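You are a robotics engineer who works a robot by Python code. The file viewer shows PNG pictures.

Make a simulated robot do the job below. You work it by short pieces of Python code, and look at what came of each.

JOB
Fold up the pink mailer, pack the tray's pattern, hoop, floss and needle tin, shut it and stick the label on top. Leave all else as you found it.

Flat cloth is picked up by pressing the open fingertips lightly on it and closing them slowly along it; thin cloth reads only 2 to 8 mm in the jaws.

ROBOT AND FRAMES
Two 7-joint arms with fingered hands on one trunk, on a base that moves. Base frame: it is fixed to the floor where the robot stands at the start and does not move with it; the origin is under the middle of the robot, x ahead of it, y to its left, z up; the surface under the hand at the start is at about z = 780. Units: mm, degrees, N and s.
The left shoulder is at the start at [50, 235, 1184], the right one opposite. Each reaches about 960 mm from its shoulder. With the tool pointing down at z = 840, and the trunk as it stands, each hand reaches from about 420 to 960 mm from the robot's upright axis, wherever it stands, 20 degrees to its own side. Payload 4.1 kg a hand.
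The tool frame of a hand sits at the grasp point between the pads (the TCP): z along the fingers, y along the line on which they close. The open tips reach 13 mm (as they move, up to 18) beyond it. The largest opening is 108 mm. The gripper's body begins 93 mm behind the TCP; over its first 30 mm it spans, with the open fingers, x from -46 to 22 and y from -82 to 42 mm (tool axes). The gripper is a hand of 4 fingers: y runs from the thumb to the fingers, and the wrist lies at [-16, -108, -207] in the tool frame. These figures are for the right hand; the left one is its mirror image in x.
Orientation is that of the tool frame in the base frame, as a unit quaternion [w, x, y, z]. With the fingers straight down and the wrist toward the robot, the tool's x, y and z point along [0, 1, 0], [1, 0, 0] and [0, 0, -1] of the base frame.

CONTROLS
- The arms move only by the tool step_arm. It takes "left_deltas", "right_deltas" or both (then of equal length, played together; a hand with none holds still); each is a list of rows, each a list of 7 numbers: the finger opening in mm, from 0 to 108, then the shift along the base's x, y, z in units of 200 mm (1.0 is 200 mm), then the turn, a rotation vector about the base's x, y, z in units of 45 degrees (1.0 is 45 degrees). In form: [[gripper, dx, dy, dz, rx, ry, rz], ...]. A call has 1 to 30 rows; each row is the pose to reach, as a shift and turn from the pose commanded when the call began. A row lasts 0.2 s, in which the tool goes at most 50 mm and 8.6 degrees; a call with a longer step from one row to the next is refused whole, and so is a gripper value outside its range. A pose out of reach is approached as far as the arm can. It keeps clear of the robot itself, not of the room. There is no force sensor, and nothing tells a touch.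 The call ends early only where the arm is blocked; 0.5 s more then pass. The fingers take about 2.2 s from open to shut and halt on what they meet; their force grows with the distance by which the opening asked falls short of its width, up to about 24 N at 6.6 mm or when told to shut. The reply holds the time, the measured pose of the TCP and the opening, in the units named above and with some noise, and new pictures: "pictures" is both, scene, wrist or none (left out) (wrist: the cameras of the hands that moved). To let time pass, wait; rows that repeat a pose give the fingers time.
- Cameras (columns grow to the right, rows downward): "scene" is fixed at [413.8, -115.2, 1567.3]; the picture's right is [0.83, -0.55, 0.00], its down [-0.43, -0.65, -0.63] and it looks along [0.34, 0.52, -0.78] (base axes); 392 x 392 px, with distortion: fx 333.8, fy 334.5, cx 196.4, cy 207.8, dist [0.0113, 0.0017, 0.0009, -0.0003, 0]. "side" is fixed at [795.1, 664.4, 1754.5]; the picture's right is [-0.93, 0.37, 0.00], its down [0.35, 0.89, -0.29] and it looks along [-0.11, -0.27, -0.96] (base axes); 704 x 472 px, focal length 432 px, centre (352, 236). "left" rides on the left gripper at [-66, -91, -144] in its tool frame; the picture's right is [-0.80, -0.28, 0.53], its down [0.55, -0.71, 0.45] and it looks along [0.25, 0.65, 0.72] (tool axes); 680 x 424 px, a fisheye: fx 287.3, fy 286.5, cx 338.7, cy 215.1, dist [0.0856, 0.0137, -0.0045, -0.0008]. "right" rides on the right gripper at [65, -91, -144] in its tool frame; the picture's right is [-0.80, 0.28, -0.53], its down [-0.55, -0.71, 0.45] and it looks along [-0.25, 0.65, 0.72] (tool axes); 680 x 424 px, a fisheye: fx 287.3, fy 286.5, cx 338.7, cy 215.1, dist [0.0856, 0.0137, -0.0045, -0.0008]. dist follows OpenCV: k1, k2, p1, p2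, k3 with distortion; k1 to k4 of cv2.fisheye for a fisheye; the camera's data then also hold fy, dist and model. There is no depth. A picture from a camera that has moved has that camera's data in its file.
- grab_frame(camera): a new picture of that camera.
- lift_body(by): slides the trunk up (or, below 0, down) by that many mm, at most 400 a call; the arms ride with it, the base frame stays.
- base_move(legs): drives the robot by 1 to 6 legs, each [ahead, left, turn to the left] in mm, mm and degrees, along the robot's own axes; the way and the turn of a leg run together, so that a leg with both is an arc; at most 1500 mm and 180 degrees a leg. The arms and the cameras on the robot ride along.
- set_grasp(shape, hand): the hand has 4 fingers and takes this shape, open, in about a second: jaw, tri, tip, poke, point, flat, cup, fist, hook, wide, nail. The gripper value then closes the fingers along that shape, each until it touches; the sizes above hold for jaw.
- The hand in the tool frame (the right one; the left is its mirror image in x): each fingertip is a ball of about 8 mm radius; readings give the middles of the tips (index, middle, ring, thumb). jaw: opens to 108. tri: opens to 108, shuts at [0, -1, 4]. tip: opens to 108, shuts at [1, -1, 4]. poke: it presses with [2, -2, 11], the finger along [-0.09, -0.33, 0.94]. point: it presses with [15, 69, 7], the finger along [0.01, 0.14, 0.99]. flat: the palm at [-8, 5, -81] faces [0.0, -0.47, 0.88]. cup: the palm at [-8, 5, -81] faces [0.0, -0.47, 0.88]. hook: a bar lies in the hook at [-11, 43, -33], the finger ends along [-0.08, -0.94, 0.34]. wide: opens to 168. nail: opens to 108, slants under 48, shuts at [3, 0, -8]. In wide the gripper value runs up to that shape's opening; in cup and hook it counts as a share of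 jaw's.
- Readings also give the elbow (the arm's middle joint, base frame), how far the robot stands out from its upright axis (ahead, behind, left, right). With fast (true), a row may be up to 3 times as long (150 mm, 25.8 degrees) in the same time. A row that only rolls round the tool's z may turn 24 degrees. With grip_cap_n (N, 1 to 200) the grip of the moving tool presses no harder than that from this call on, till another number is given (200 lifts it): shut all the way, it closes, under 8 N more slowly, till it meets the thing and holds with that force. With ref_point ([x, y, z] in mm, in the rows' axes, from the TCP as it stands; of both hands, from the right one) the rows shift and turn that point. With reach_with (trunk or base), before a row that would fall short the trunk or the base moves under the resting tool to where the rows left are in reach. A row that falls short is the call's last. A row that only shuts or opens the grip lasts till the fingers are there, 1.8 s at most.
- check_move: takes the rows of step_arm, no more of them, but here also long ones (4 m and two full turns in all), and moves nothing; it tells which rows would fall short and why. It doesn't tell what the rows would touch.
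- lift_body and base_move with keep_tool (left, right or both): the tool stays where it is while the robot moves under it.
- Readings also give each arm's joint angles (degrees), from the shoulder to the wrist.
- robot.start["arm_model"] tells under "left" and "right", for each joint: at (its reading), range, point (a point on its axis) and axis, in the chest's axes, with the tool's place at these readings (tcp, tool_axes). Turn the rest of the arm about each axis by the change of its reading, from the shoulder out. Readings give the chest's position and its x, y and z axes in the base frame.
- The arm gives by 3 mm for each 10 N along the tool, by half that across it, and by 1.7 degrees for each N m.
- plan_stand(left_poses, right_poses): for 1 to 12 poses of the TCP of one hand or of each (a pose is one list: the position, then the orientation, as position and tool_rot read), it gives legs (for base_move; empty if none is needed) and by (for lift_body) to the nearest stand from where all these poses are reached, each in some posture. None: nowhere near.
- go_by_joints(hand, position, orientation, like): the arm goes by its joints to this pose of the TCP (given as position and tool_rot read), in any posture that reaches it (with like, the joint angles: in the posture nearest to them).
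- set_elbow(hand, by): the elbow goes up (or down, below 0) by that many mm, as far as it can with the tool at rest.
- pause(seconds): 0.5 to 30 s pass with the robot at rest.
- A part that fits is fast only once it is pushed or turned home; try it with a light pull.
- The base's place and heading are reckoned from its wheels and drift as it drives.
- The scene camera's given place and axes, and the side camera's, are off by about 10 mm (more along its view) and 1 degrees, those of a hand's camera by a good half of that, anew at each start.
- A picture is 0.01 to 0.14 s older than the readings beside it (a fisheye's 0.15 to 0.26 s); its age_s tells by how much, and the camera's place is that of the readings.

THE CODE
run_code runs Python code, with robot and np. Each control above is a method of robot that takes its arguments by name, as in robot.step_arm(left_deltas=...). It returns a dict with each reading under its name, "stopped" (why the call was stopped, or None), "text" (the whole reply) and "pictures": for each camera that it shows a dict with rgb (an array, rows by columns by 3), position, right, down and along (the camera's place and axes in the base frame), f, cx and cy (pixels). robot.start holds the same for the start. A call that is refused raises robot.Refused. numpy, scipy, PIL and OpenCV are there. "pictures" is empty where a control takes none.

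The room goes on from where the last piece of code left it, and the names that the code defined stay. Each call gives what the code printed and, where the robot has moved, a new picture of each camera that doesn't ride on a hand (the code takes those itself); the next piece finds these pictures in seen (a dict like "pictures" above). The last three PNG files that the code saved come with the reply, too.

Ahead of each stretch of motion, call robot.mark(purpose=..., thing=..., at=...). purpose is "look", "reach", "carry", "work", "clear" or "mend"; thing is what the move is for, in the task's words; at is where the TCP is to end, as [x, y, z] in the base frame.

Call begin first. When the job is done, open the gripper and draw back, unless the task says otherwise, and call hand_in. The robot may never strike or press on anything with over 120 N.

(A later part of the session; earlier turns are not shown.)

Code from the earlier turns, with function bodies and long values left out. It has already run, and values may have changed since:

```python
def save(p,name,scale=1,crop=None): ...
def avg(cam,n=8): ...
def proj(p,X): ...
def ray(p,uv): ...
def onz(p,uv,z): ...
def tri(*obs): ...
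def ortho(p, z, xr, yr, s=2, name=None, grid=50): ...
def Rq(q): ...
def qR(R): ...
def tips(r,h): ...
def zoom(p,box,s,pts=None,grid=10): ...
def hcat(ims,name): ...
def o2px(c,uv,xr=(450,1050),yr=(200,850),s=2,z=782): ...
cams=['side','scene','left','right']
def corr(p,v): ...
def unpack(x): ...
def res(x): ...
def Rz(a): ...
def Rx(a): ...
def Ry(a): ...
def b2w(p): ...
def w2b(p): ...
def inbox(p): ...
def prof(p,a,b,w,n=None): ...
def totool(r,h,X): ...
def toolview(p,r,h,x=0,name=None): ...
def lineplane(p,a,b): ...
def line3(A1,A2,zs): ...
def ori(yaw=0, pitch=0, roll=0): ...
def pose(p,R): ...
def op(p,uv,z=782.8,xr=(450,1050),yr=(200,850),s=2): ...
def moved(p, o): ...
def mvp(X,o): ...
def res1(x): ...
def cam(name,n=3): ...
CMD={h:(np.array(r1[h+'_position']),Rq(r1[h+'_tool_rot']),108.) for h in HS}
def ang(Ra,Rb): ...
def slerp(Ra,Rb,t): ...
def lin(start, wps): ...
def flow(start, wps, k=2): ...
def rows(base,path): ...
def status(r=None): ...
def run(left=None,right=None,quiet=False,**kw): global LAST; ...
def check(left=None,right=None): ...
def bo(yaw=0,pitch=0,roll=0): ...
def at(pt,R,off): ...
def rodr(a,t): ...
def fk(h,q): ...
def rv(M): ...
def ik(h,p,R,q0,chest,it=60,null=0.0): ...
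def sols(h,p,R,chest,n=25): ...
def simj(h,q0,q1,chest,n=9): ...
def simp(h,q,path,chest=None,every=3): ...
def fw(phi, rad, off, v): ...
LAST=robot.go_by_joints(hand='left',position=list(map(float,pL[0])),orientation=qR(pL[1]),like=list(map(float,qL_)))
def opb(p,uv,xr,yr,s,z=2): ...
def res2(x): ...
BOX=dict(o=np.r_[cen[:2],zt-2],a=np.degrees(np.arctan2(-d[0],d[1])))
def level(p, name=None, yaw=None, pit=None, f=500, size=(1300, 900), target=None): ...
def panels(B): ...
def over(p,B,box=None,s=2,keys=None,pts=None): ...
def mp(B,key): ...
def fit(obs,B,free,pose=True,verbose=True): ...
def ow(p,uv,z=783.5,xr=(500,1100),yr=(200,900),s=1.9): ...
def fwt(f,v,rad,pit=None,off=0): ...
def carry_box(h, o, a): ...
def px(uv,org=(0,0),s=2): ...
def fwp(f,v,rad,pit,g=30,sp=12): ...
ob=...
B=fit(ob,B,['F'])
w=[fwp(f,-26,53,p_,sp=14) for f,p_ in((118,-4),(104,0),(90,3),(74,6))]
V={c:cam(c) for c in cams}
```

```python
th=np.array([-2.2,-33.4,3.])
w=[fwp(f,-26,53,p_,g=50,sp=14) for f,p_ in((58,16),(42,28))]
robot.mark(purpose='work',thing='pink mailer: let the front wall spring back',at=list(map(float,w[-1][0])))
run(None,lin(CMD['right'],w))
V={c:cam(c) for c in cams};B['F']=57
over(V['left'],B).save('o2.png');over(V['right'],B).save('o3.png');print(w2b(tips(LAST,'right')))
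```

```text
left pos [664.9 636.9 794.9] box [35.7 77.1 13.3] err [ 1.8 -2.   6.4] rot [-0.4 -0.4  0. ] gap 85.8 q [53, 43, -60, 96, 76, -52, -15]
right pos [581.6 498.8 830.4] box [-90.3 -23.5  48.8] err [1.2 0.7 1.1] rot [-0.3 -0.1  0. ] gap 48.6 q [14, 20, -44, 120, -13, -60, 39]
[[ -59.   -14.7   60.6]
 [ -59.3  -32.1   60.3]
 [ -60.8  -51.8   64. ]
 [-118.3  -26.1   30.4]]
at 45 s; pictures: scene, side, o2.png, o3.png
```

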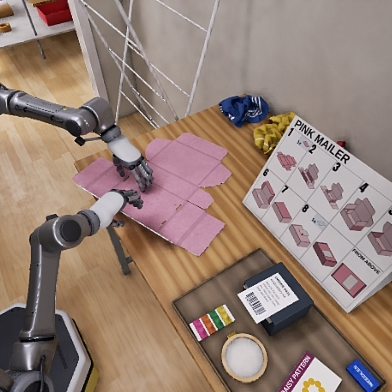

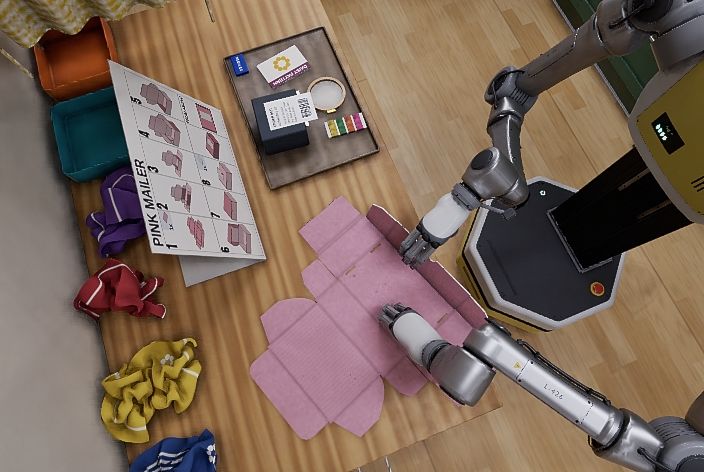

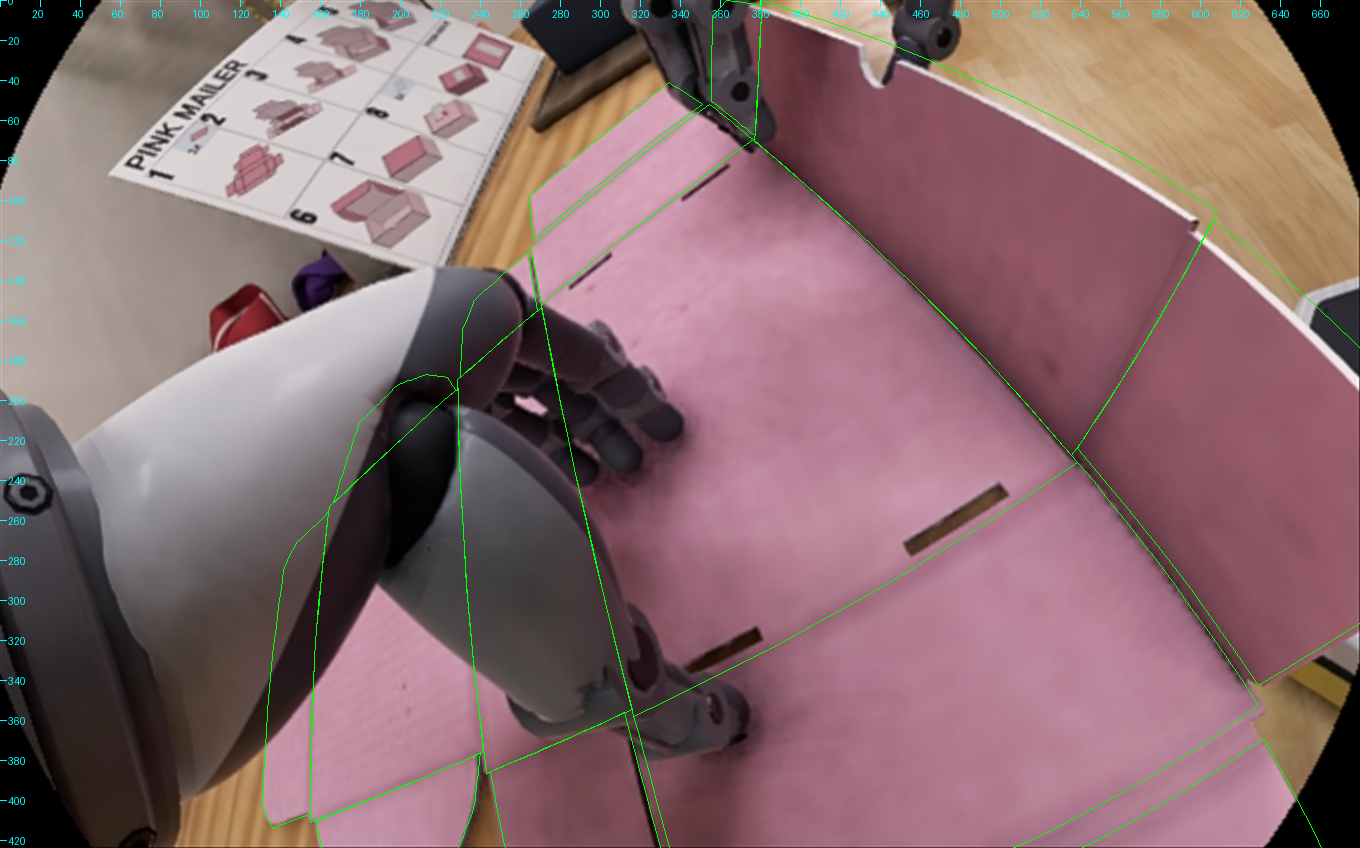

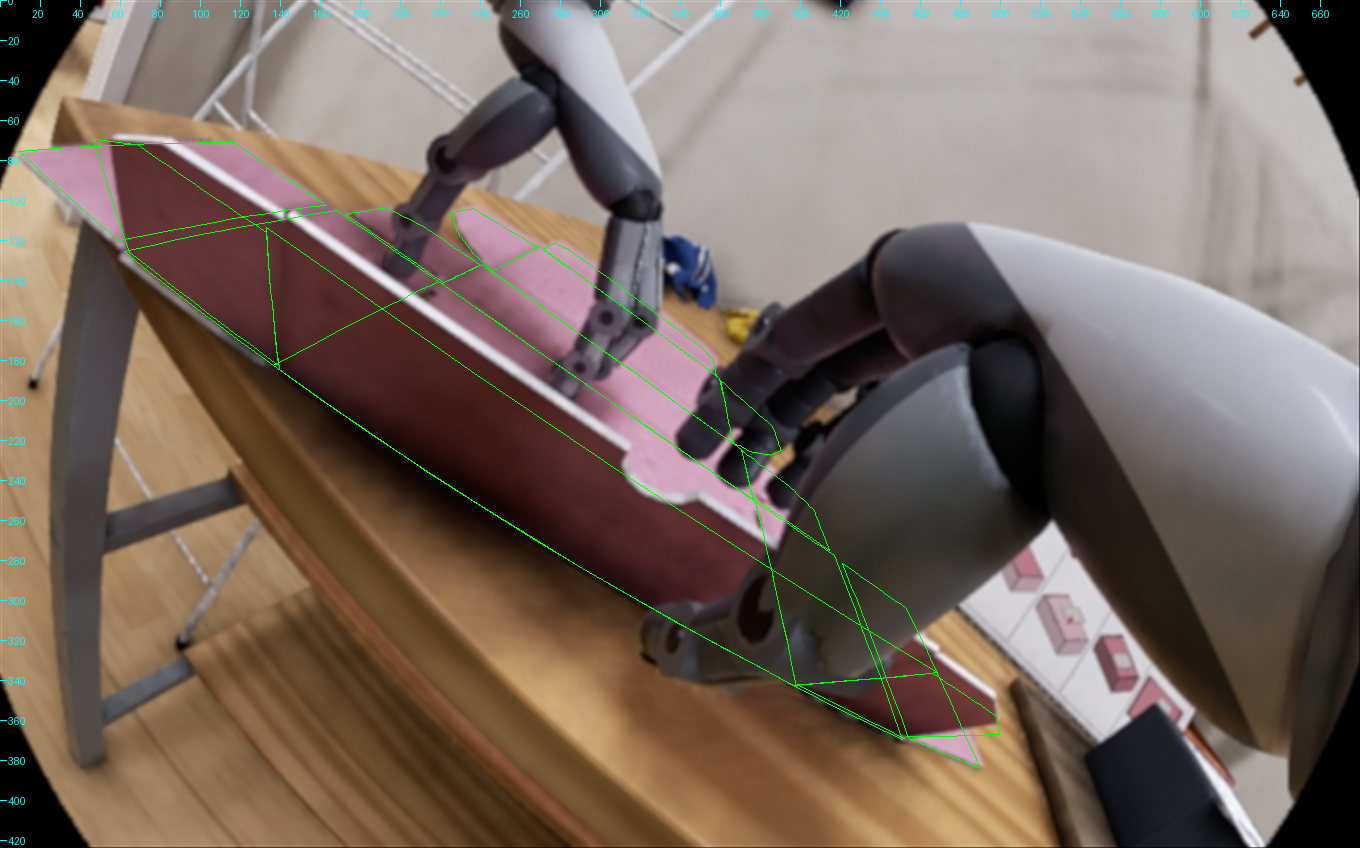

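```python
ob=[(V['left'],k,px(uv)) for k,uv in {('F',2):(1196,220),'sLF':(955,520)}.items()]
ob+=[(V['right'],k,px(uv)) for k,uv in {('F',2):(287,215),('eFL',2):(114,137),('eFR',2):(996,697),('iL',1):(19,152)}.items()]
B=fit(ob,B,['F'],pose=False)
```

```text
{'o': array([658.1, 552.2, 781.6]), 'a': np.float64(20.291484323968916)} {'F': 63.6} 
res [-0.1 -1.3  0.5 -0.9  1.1 -1.6 -0.5 -3.   1.9 10.8 -0.2 -0.4]
at 45 s; pictures: none, as the robot has not moved
```

```python
p,R=fwt(65,-42,44,pit=16)
robot.mark(purpose='reach',thing='pink mailer: pinch the front wall',at=list(map(float,p)))
pa=lin(CMD['right'],[(p,R,8,5.5),(p,R,0)]);check(None,pa)
run(None,pa,grip_cap_n=22)
print(LAST['right_fingertips'],w2b(tips(LAST,'right')))
# plan the turn and the left hand's new hold, and test the later poses in the arm model
o2,a2=np.array([665,588.]),35.
p,R=carry_box('right',o2,a2)
Rp=[CMD['right']]*2+flow(CMD['right'],[(p,R,0,8)])
BOX0=dict(BOX);BOX['o']=np.r_[o2,BOX['o'][2]];BOX['a']=a2
ph=b2w([110,122,0]);ph[2]=789.5
Lp=flow(CMD['left'],[(CMD['left'][0]+[0,5,25],None,90,12),(ph+[0,0,25],bo(-90),90,18)],1)
Lp+=[Lp[-1]]*max(0,len(Rp)-len(Lp))+lin(Lp[-1],[(ph+[0,0,8],None,None,9),(ph,None,None,4)])
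check(Lp,Rp)
def lift_floor(t,pit):
    o=np.array([74,0,1.2]);q=(fw(65,44,0,-42)-o)@Ry(t).T+o
    return (b2w(q),bo(0,pit),0,16)
up=lin(Rp[-1],[lift_floor(t,16-28*t/66) for t in np.linspace(5.5,66,12)])
check(Lp,Rp+up)
```

```text
5 rows: every row is in reach
right fingertips at the last pose, as now bent (base frame): [[613.0, 501.0, 828.0], [620.0, 484.0, 828.0], [625.0, 466.0, 831.0], [558.0, 467.0, 810.0]]
left pos [664.9 636.8 794.9] box [35.7 77.  13.3] err [ 1.8 -2.1  6.4] rot [-0.4 -0.4  0.1] gap 85.8 q [53, 43, -60, 96, 76, -52, -14]
right pos [586.4 480.7 823.4] box [-92.1 -42.2  41.8] err [0.6 0.  0.9] rot [0.2 0.  0.3] gap 0.0 q [20, 23, -42, 121, 1, -73, 37]
[[8.4, 5.8, 4.4], [-9.7, 5.8, 3.7], [-28.8, 5.5, 0.8], [1.1, -8.6, 3.4]] [[-85.3 -33.7  39.2]
 [-85.4 -51.8  39.8]
 [-86.4 -71.   42.4]
 [-99.4 -41.1  36.2]]
14 rows: every row is in reach
left fingertips at the last pose, as now bent (base frame): [[708.0, 703.0, 785.0], [722.0, 716.0, 785.0], [738.0, 724.0, 789.0], [662.0, 795.0, 786.0]]
right fingertips at the last pose, as now bent (base frame): [[614.0, 512.0, 820.0], [625.0, 496.0, 820.0], [633.0, 481.0, 823.0], [607.0, 498.0, 817.0]]
31 rows: every row is in reach
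left fingertips at the last pose, as now bent (base frame): [[708.0, 703.0, 785.0], [722.0, 716.0, 785.0], [738.0, 724.0, 789.0], [662.0, 795.0, 786.0]]
right fingertips at the last pose, as now bent (base frame): [[723.0, 588.0, 946.0], [734.0, 573.0, 946.0], [744.0, 558.0, 949.0], [716.0, 574.0, 950.0]]
at 47 s; pictures: scene, side
```

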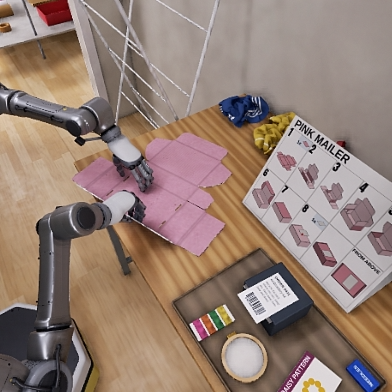

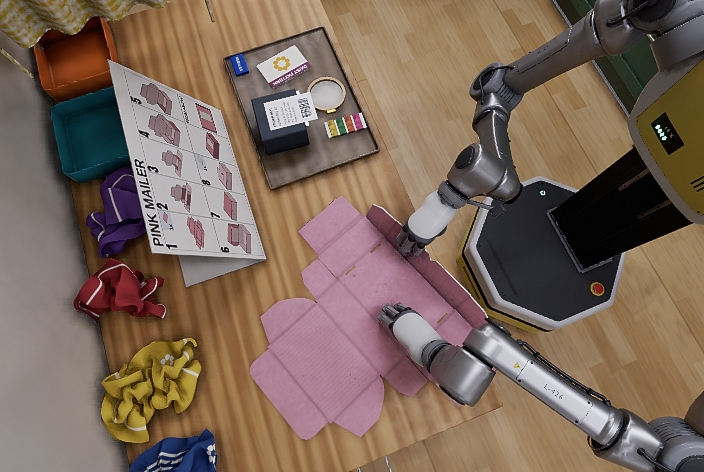

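```python
robot.mark(purpose='carry',thing='pink mailer: turn it toward the left hand',at=list(map(float,Rp[-1][0])))
run(Lp[:-4],Rp)
V={c:cam(c) for c in cams}
over(V['side'],B,(240,190,520,470),4).save('o1.png');over(V['left'],B).save('o2.png');over(V['right'],B).save('o3.png')
```

```text
left pos [686.2 749.7 816. ] box [110.1 120.3  34.4] err [ 1.1 -1.3  1.5] rot [-0.3  0.3 -0.1] gap 89.9 q [50, 54, -56, 98, 75, -51, -7]
right pos [612.6 499.6 823.4] box [-93.6 -42.4  41.8] err [-0.6 -0.9  0.9] rot [-0.2 -0.1 -0.4] gap 0.0 q [26, 27, -42, 117, 17, -64, 27]
at 51 s; pictures: scene, side, o1.png, o2.png, o3.png
```

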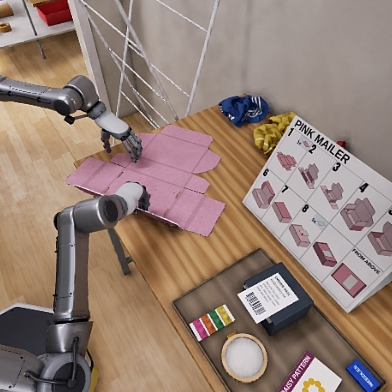

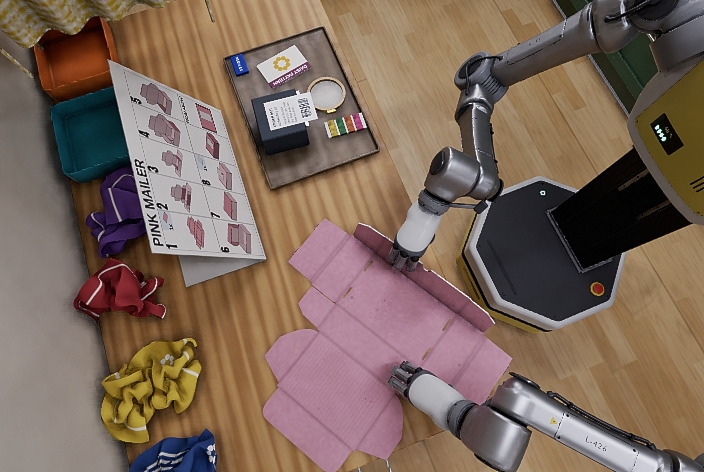

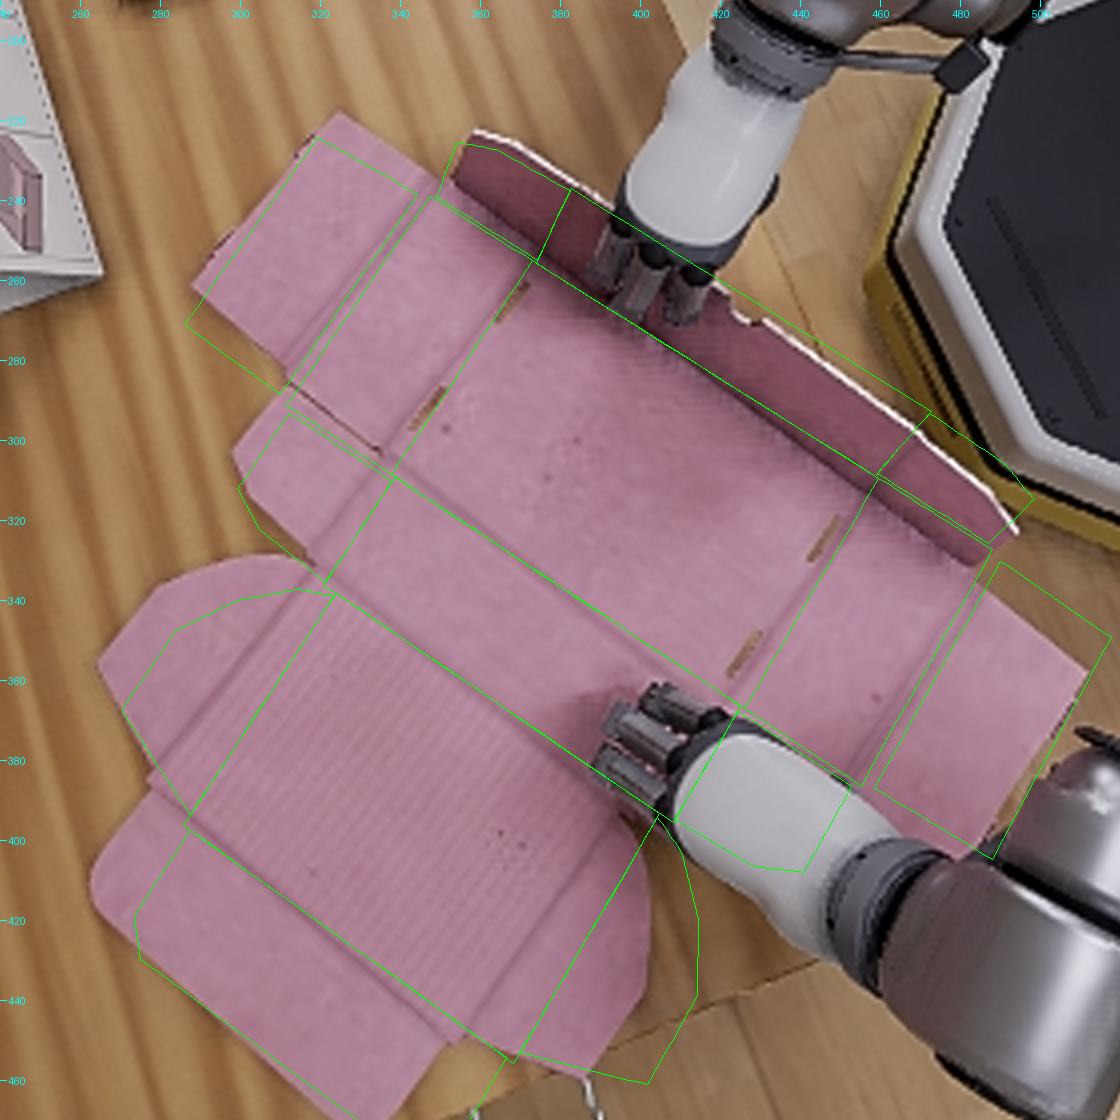

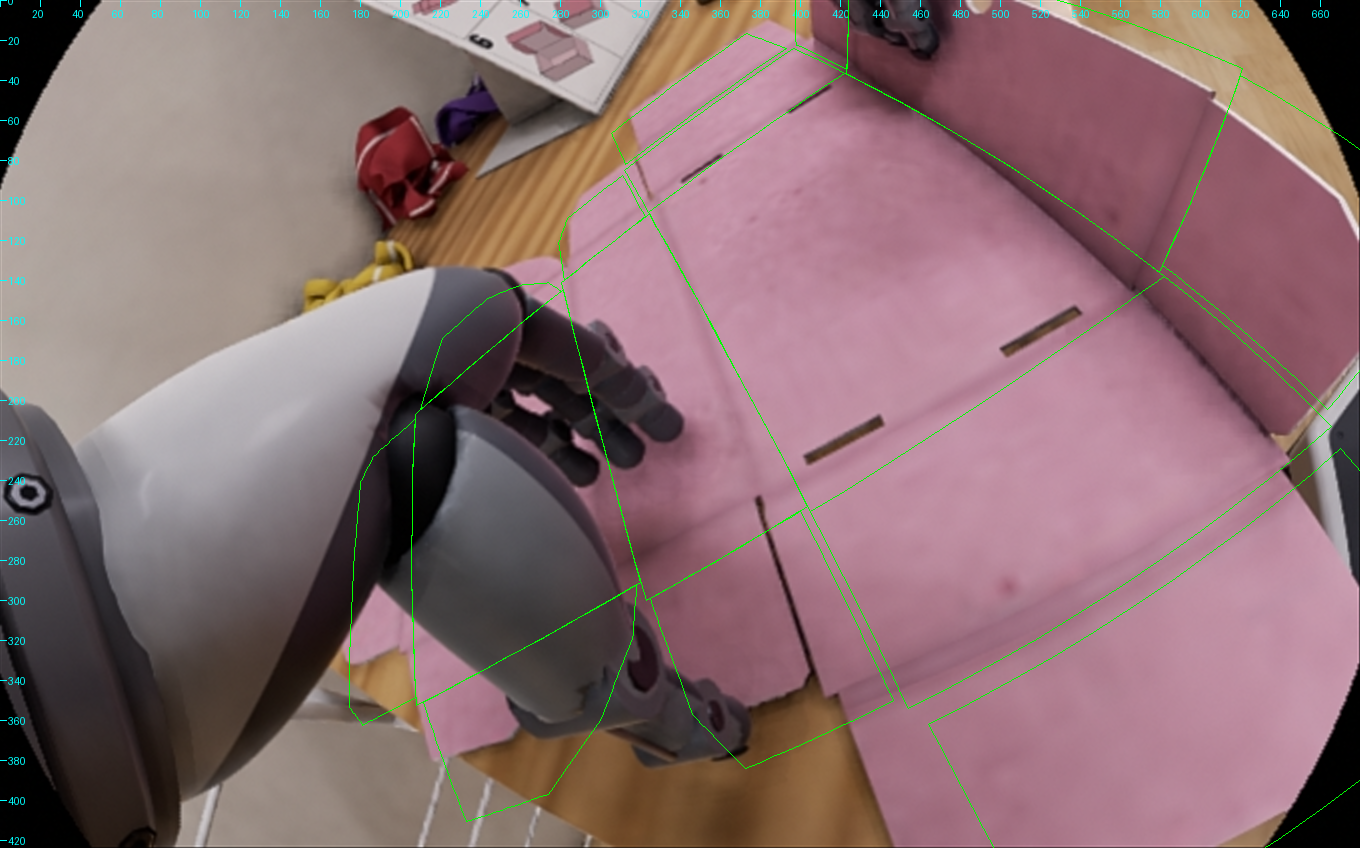

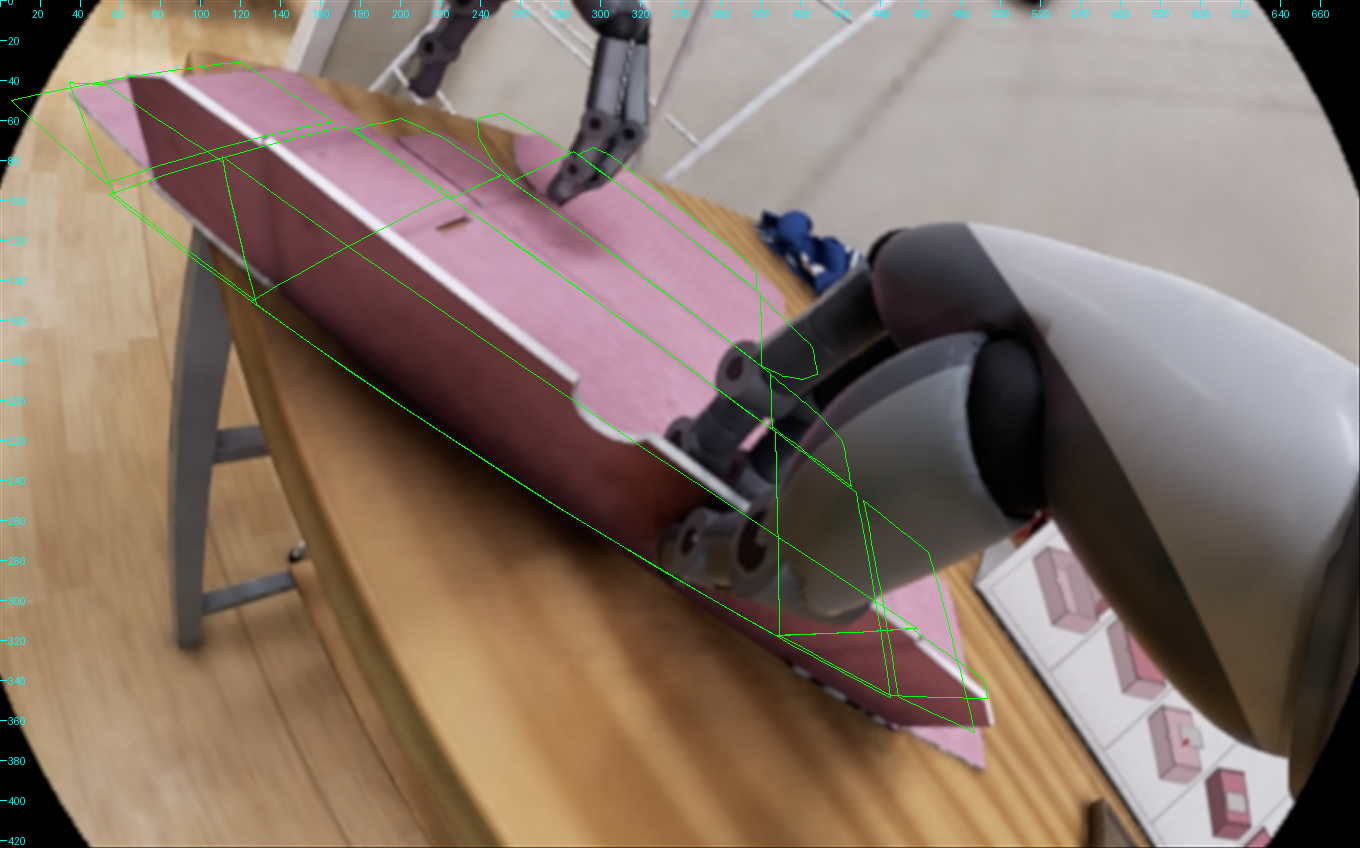

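```python
ob=[(V['side'],k,px(uv,(240,190),4)) for k,uv in {'sRB':(428,409),'sRF':(512,302),'sLF':(824,538),'sLB':(746,653),('iR',1):(340,112),('iR',2):(191,286),('dR',4):(96,664),('iL',1):(1090,673)}.items()]
ob+=[(V['left'],k,px(uv)) for k,uv in {('F',2):(1214,95),'sLF':(1041,332),'sLB':(844,440),'sRB':(702,168)}.items()]
B=fit(ob,B,['F']);pin=w2b(CMD['right'][0]);print(pin)
ph=b2w([110,118,0]);ph[2]=789.8
Lp=lin(CMD['left'],[(ph+[0,0,8],bo(-90),90,9),(ph,None,None,4)])
robot.mark(purpose='reach',thing='pink mailer back wall',at=list(map(float,ph)))
run(Lp)
def lift_floor(t,pit,yaw=0):
    o=np.array([74,0,1.2]);q=(pin-o)@Ry(t).T+o
    return (b2w(q),bo(yaw,pit),0,18)
up=lin(CMD['right'],[lift_floor(t,16-28*t/66,4*max(0,1-t/20)) for t in np.linspace(5.5,66,12)])
robot.mark(purpose='work',thing='pink mailer: crease the back wall',at=list(map(float,up[-1][0])))
run(None,up[:9],grip_cap_n=14)
V={c:cam(c) for c in cams}
save(V['left'],'o2.png',2);save(V['right'],'o3.png',2)
```

```text
{'o': array([669.8, 584.4, 781.6]), 'a': np.float64(30.213651591622547)} {'F': 68.2} 
res [ 0.1  0.   0.1  0.2  0.9  0.8 -1.4  1.1 -1.3 -0.1 -0.3  0.3  0.2 -1.4 -0.6  0.7 -0.1 -1.9  2.4 -0.7  1.9  0.6 -0.7  0.1]
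[-91.1 -44.   40.9]
left pos [705.9 742.1 795.1] box [110.5 118.2  13.5] err [0.4 0.4 5.3] rot [-0.5 -0.3 -0.3] gap 88.7 q [52, 49, -56, 90, 81, -50, -18]
right pos [613.2 501.2 823.2] box [-90.8 -43.3  41.6] err [-0.   0.7  0.7] rot [-0.3 -0.   0. ] gap 0.0 q [26, 27, -42, 117, 18, -64, 27]
left pos [707.1 742.5 795.6] box [111.8 117.9  14. ] err [1.6 0.8 5.8] rot [-0.8 -0.6 -0.2] gap 90.4 q [51, 50, -56, 90, 81, -50, -18]
right pos [688.  544.9 936.3] box [ -4.2 -43.2 154.7] err [-1.3  0.1  2.2] rot [-0.   0.4 -0. ] gap 0.0 q [56, 19, -38, 97, 39, -92, 31]
at 55 s; pictures: scene, side, o2.png, o3.png
```

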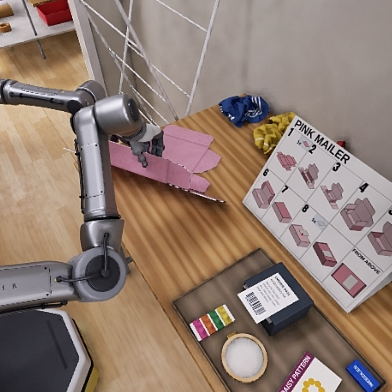

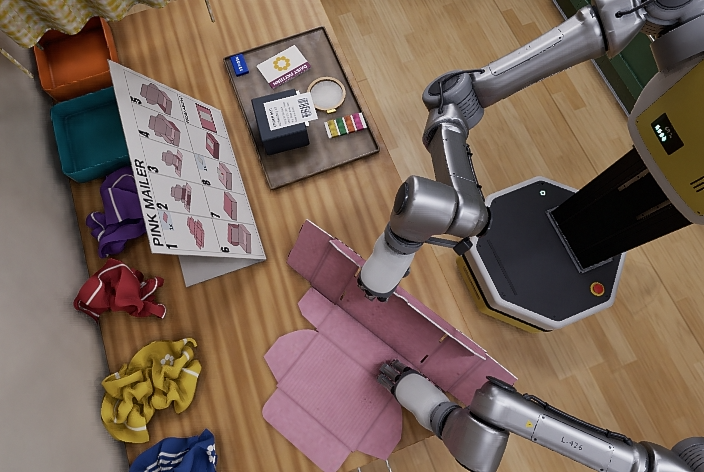

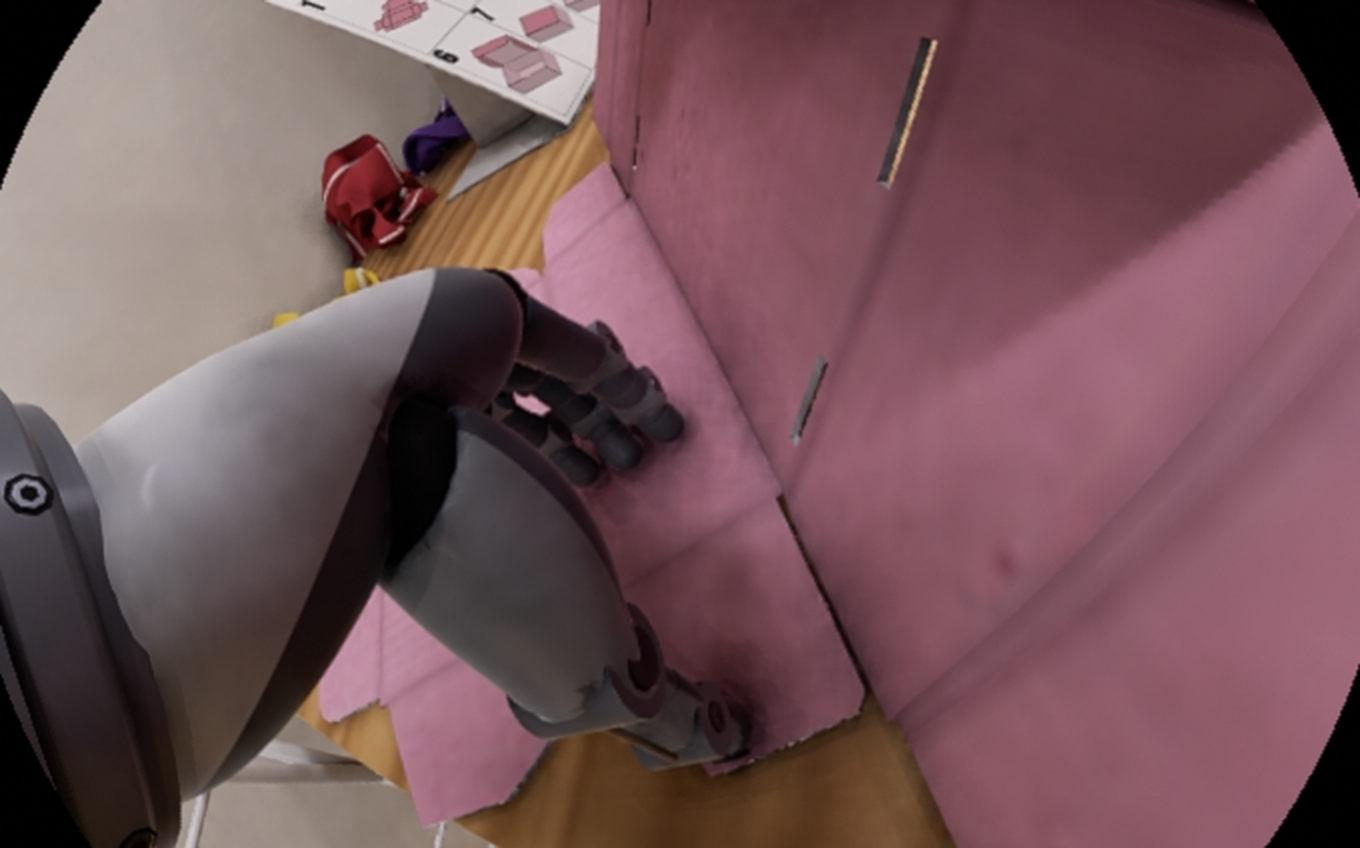

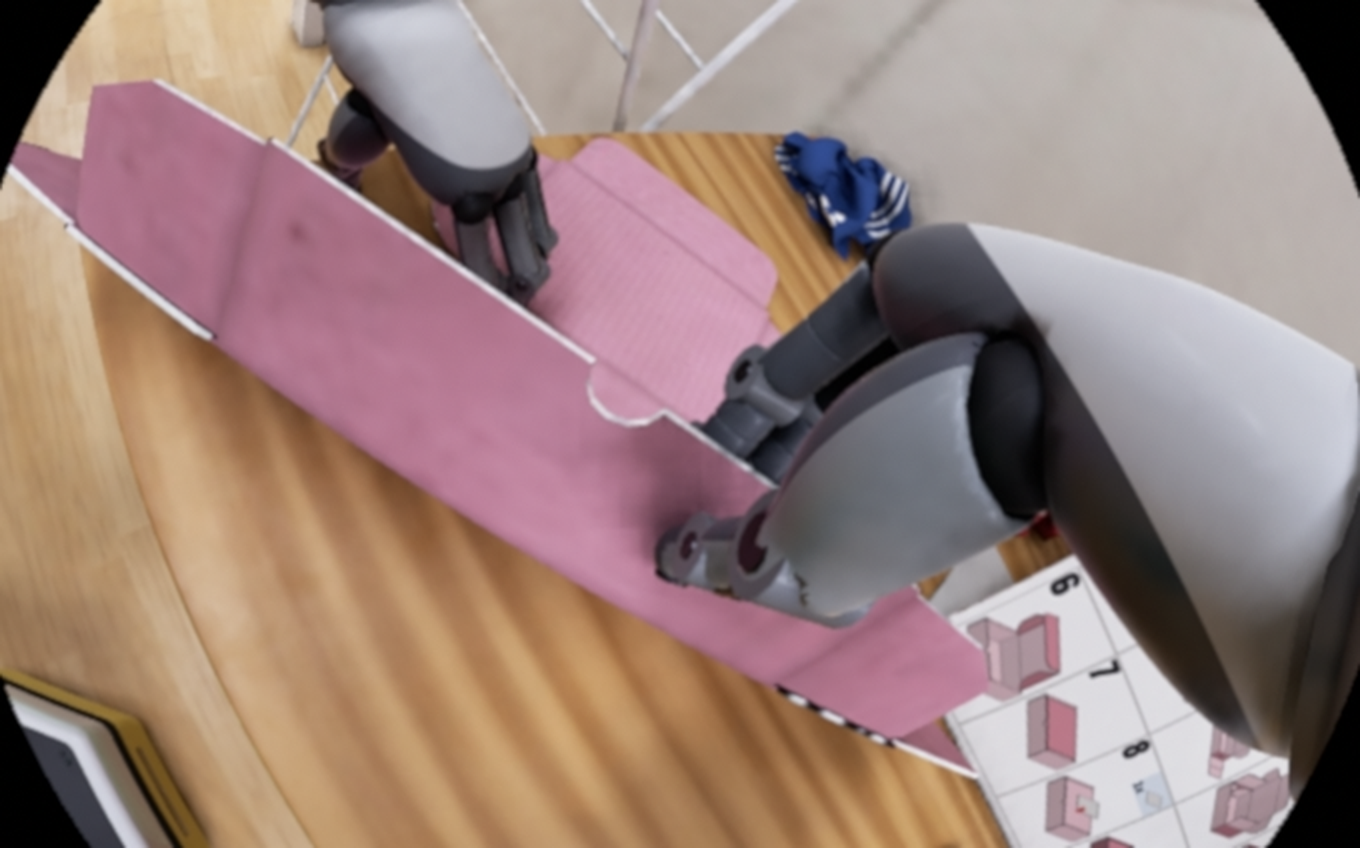

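```python
print(len(up))
down=lin(up[-1],[lift_floor(t,16-28*t/66) for t in (57,48,39,30)])
run(None,up[9:]+[up[-1]])
save(cam('left'),'o2.png',2);save(cam('right'),'o3.png',2);save(cam('side'),'o1.png',2)
run(None,down)
```

```text
12
left pos [707.3 742.9 795.5] box [112.1 118.2  13.9] err [1.8 1.2 5.7] rot [-0.7 -0.5 -0.2] gap 90.1 q [51, 50, -56, 90, 81, -50, -18]
right pos [727.9 567.  952.7] box [ 41.4 -44.2 171.1] err [-1.3 -1.   2.9] rot [-0.2  0.4  0.2] gap 0.0 q [66, 14, -39, 79, 45, -93, 26]
left pos [706.6 741.7 796.1] box [110.9 117.5  14.5] err [1.1 0.  6.3] rot [-0.7 -0.5 -0.2] gap 90.1 q [51, 49, -56, 90, 81, -50, -18]
right pos [649.7 521.4 900.5] box [-49.1 -44.3 118.9] err [ 0.2 -0.2  0.8] rot [-0.1  0.3  0.3] gap 0.1 q [44, 23, -40, 111, 30, -86, 33]
at 58 s; pictures: scene, side, o2.png, o3.png, o1.png
```

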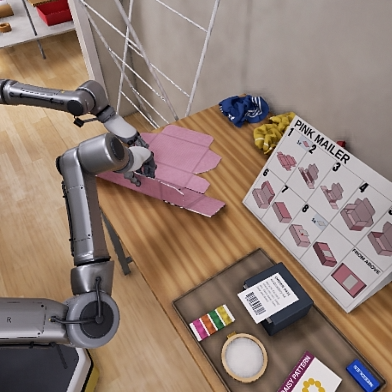

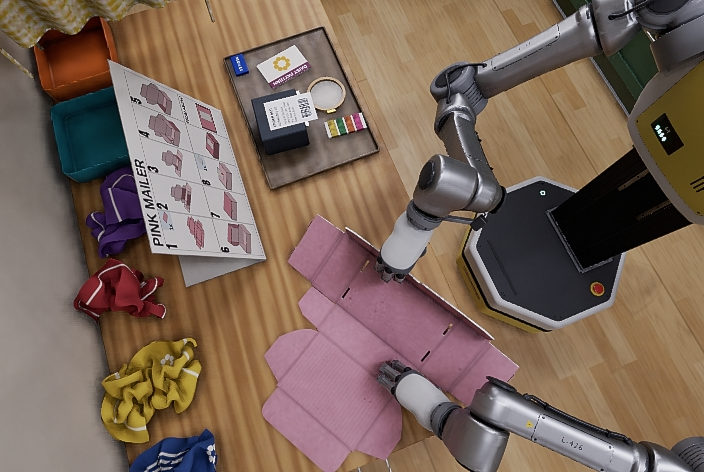

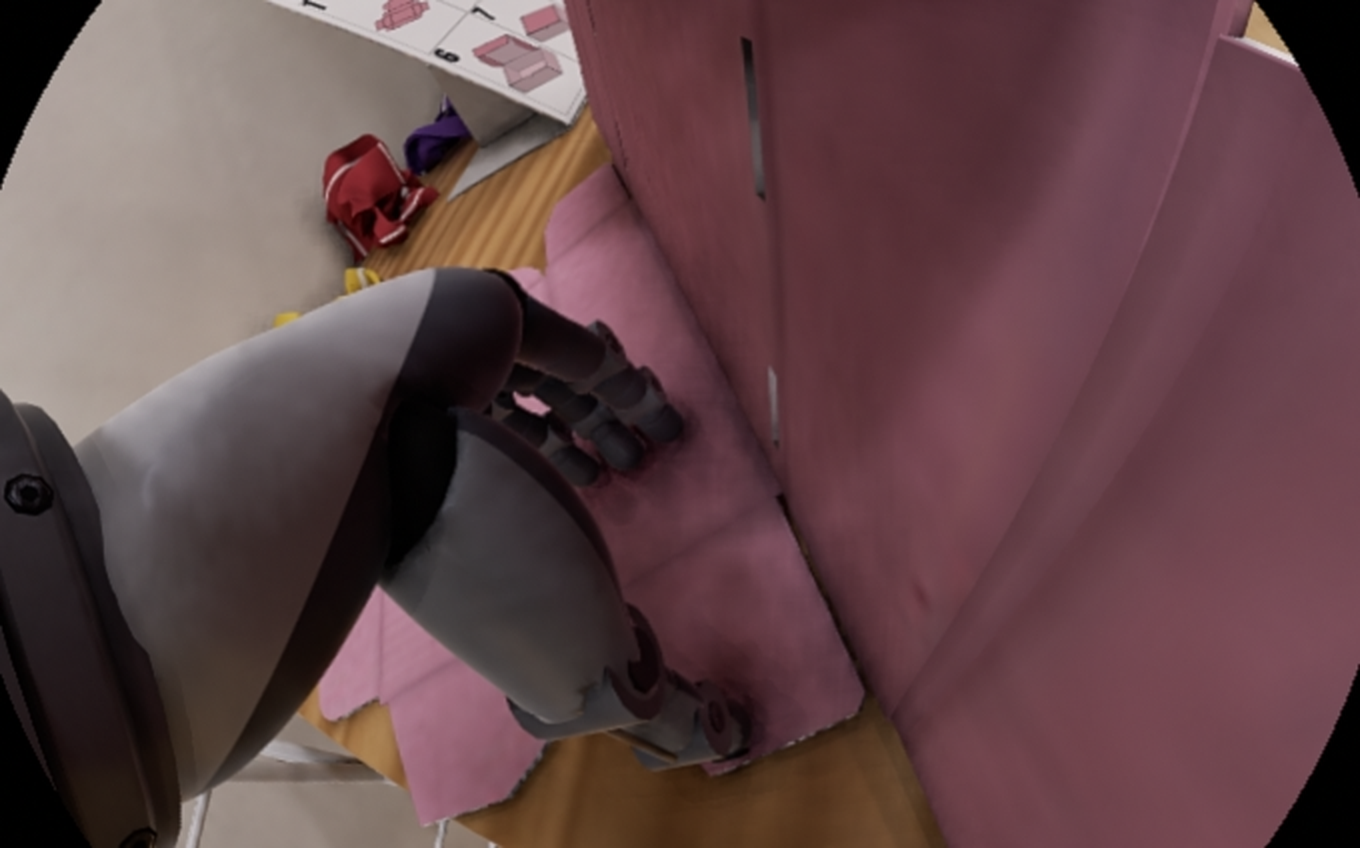

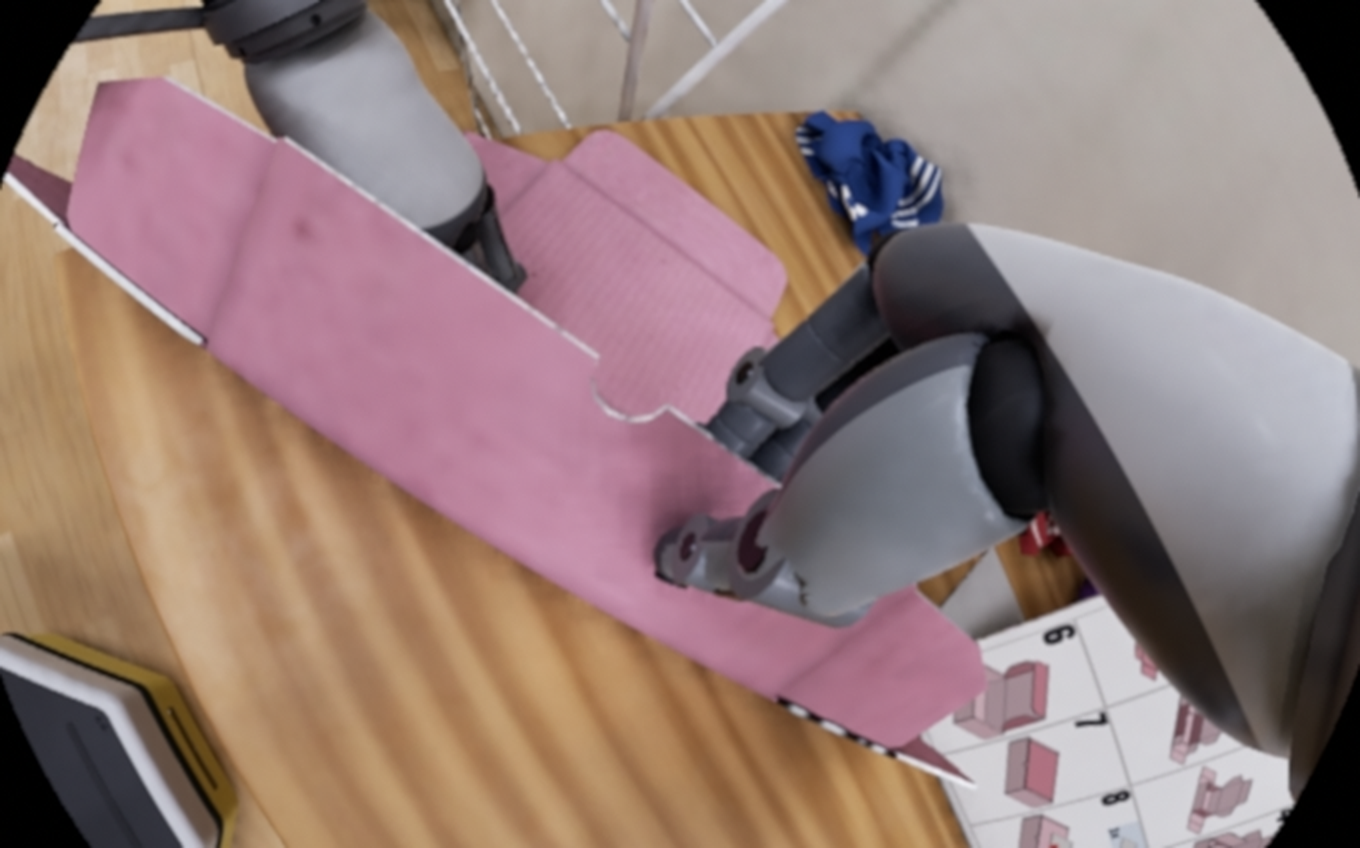

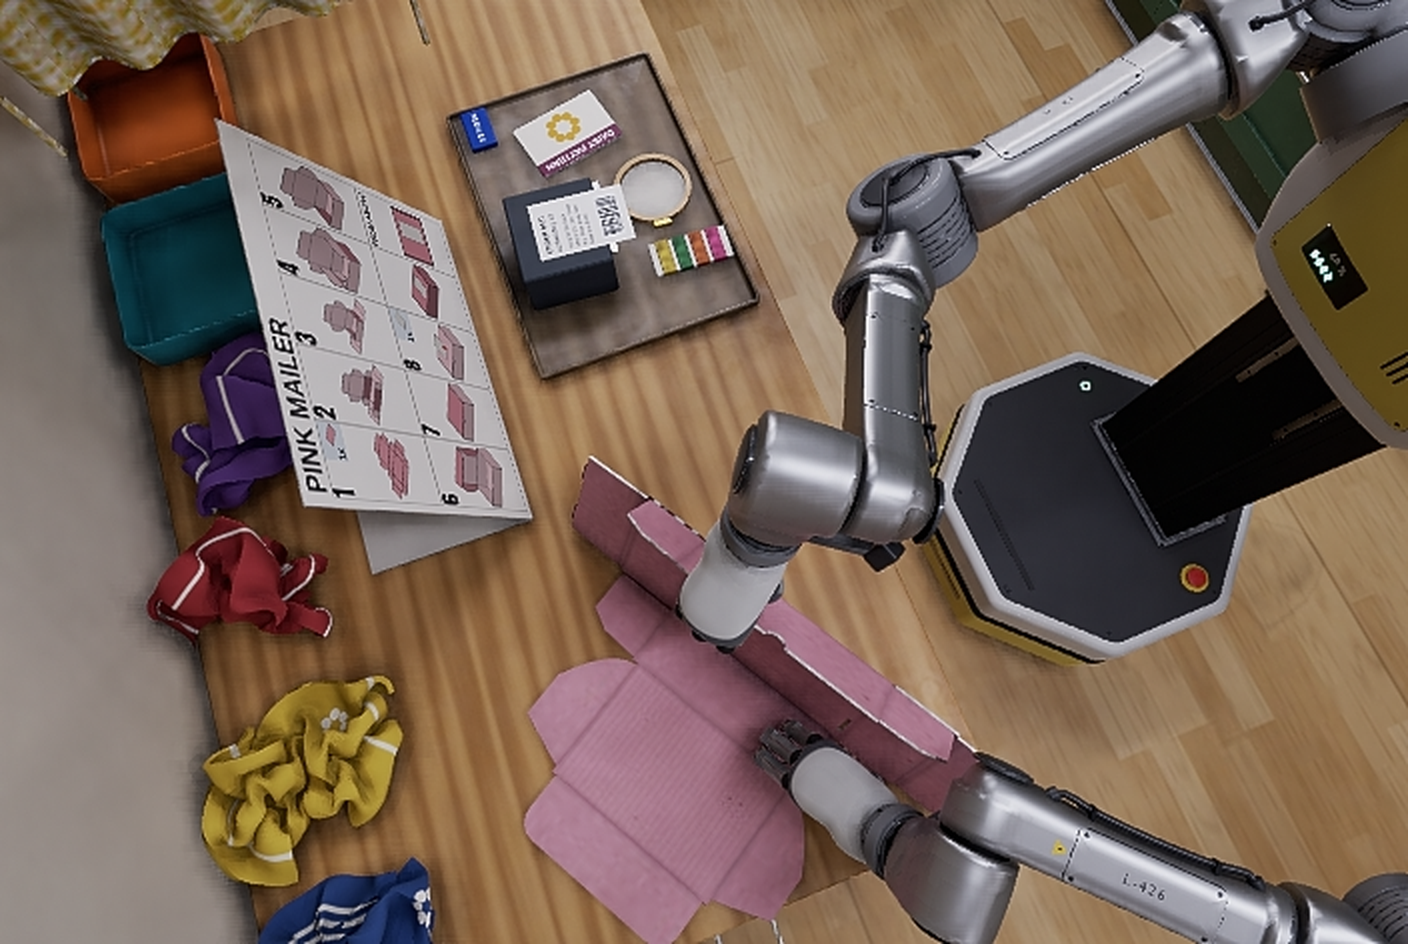

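```python
ph=b2w([42,120,0]);ph[2]=789.3
Lp=flow(CMD['left'],[(b2w([104,118,50]),None,90,14),(b2w([50,120,52]),None,90,14),(ph+[0,0,26],None,90,10)],1)
Rp=[CMD['right']]*2+lin(CMD['right'],[lift_floor(t,16-28*t/66) for t in (25,20,15,10,5,1.5,-0.5)])
robot.mark(purpose='carry',thing='pink mailer: lay the floor panel down',at=list(map(float,Rp[-1][0])))
run(Lp,Rp)
V={c:cam(c) for c in cams};B['B']=25
over(V['side'],B,(240,190,520,470),4).save('o1.png');over(V['left'],B).save('o2.png');over(V['right'],B).save('o3.png')
```

```text
left pos [645.9 708.1 814.6] box [ 41.6 119.   33. ] err [ 0.1 -1.1 -0.7] rot [-0.2  0.2 -0.2] gap 90.0 q [49, 53, -57, 106, 71, -51, -3]
right pos [612.9 501.8 821.8] box [-90.8 -42.7  40.2] err [-0.   1.5  0.8] rot [-0.2  0.1  0.3] gap 0.2 q [25, 26, -43, 117, 12, -66, 32]
at 61 s; pictures: scene, side, o1.png, o2.png, o3.png
```

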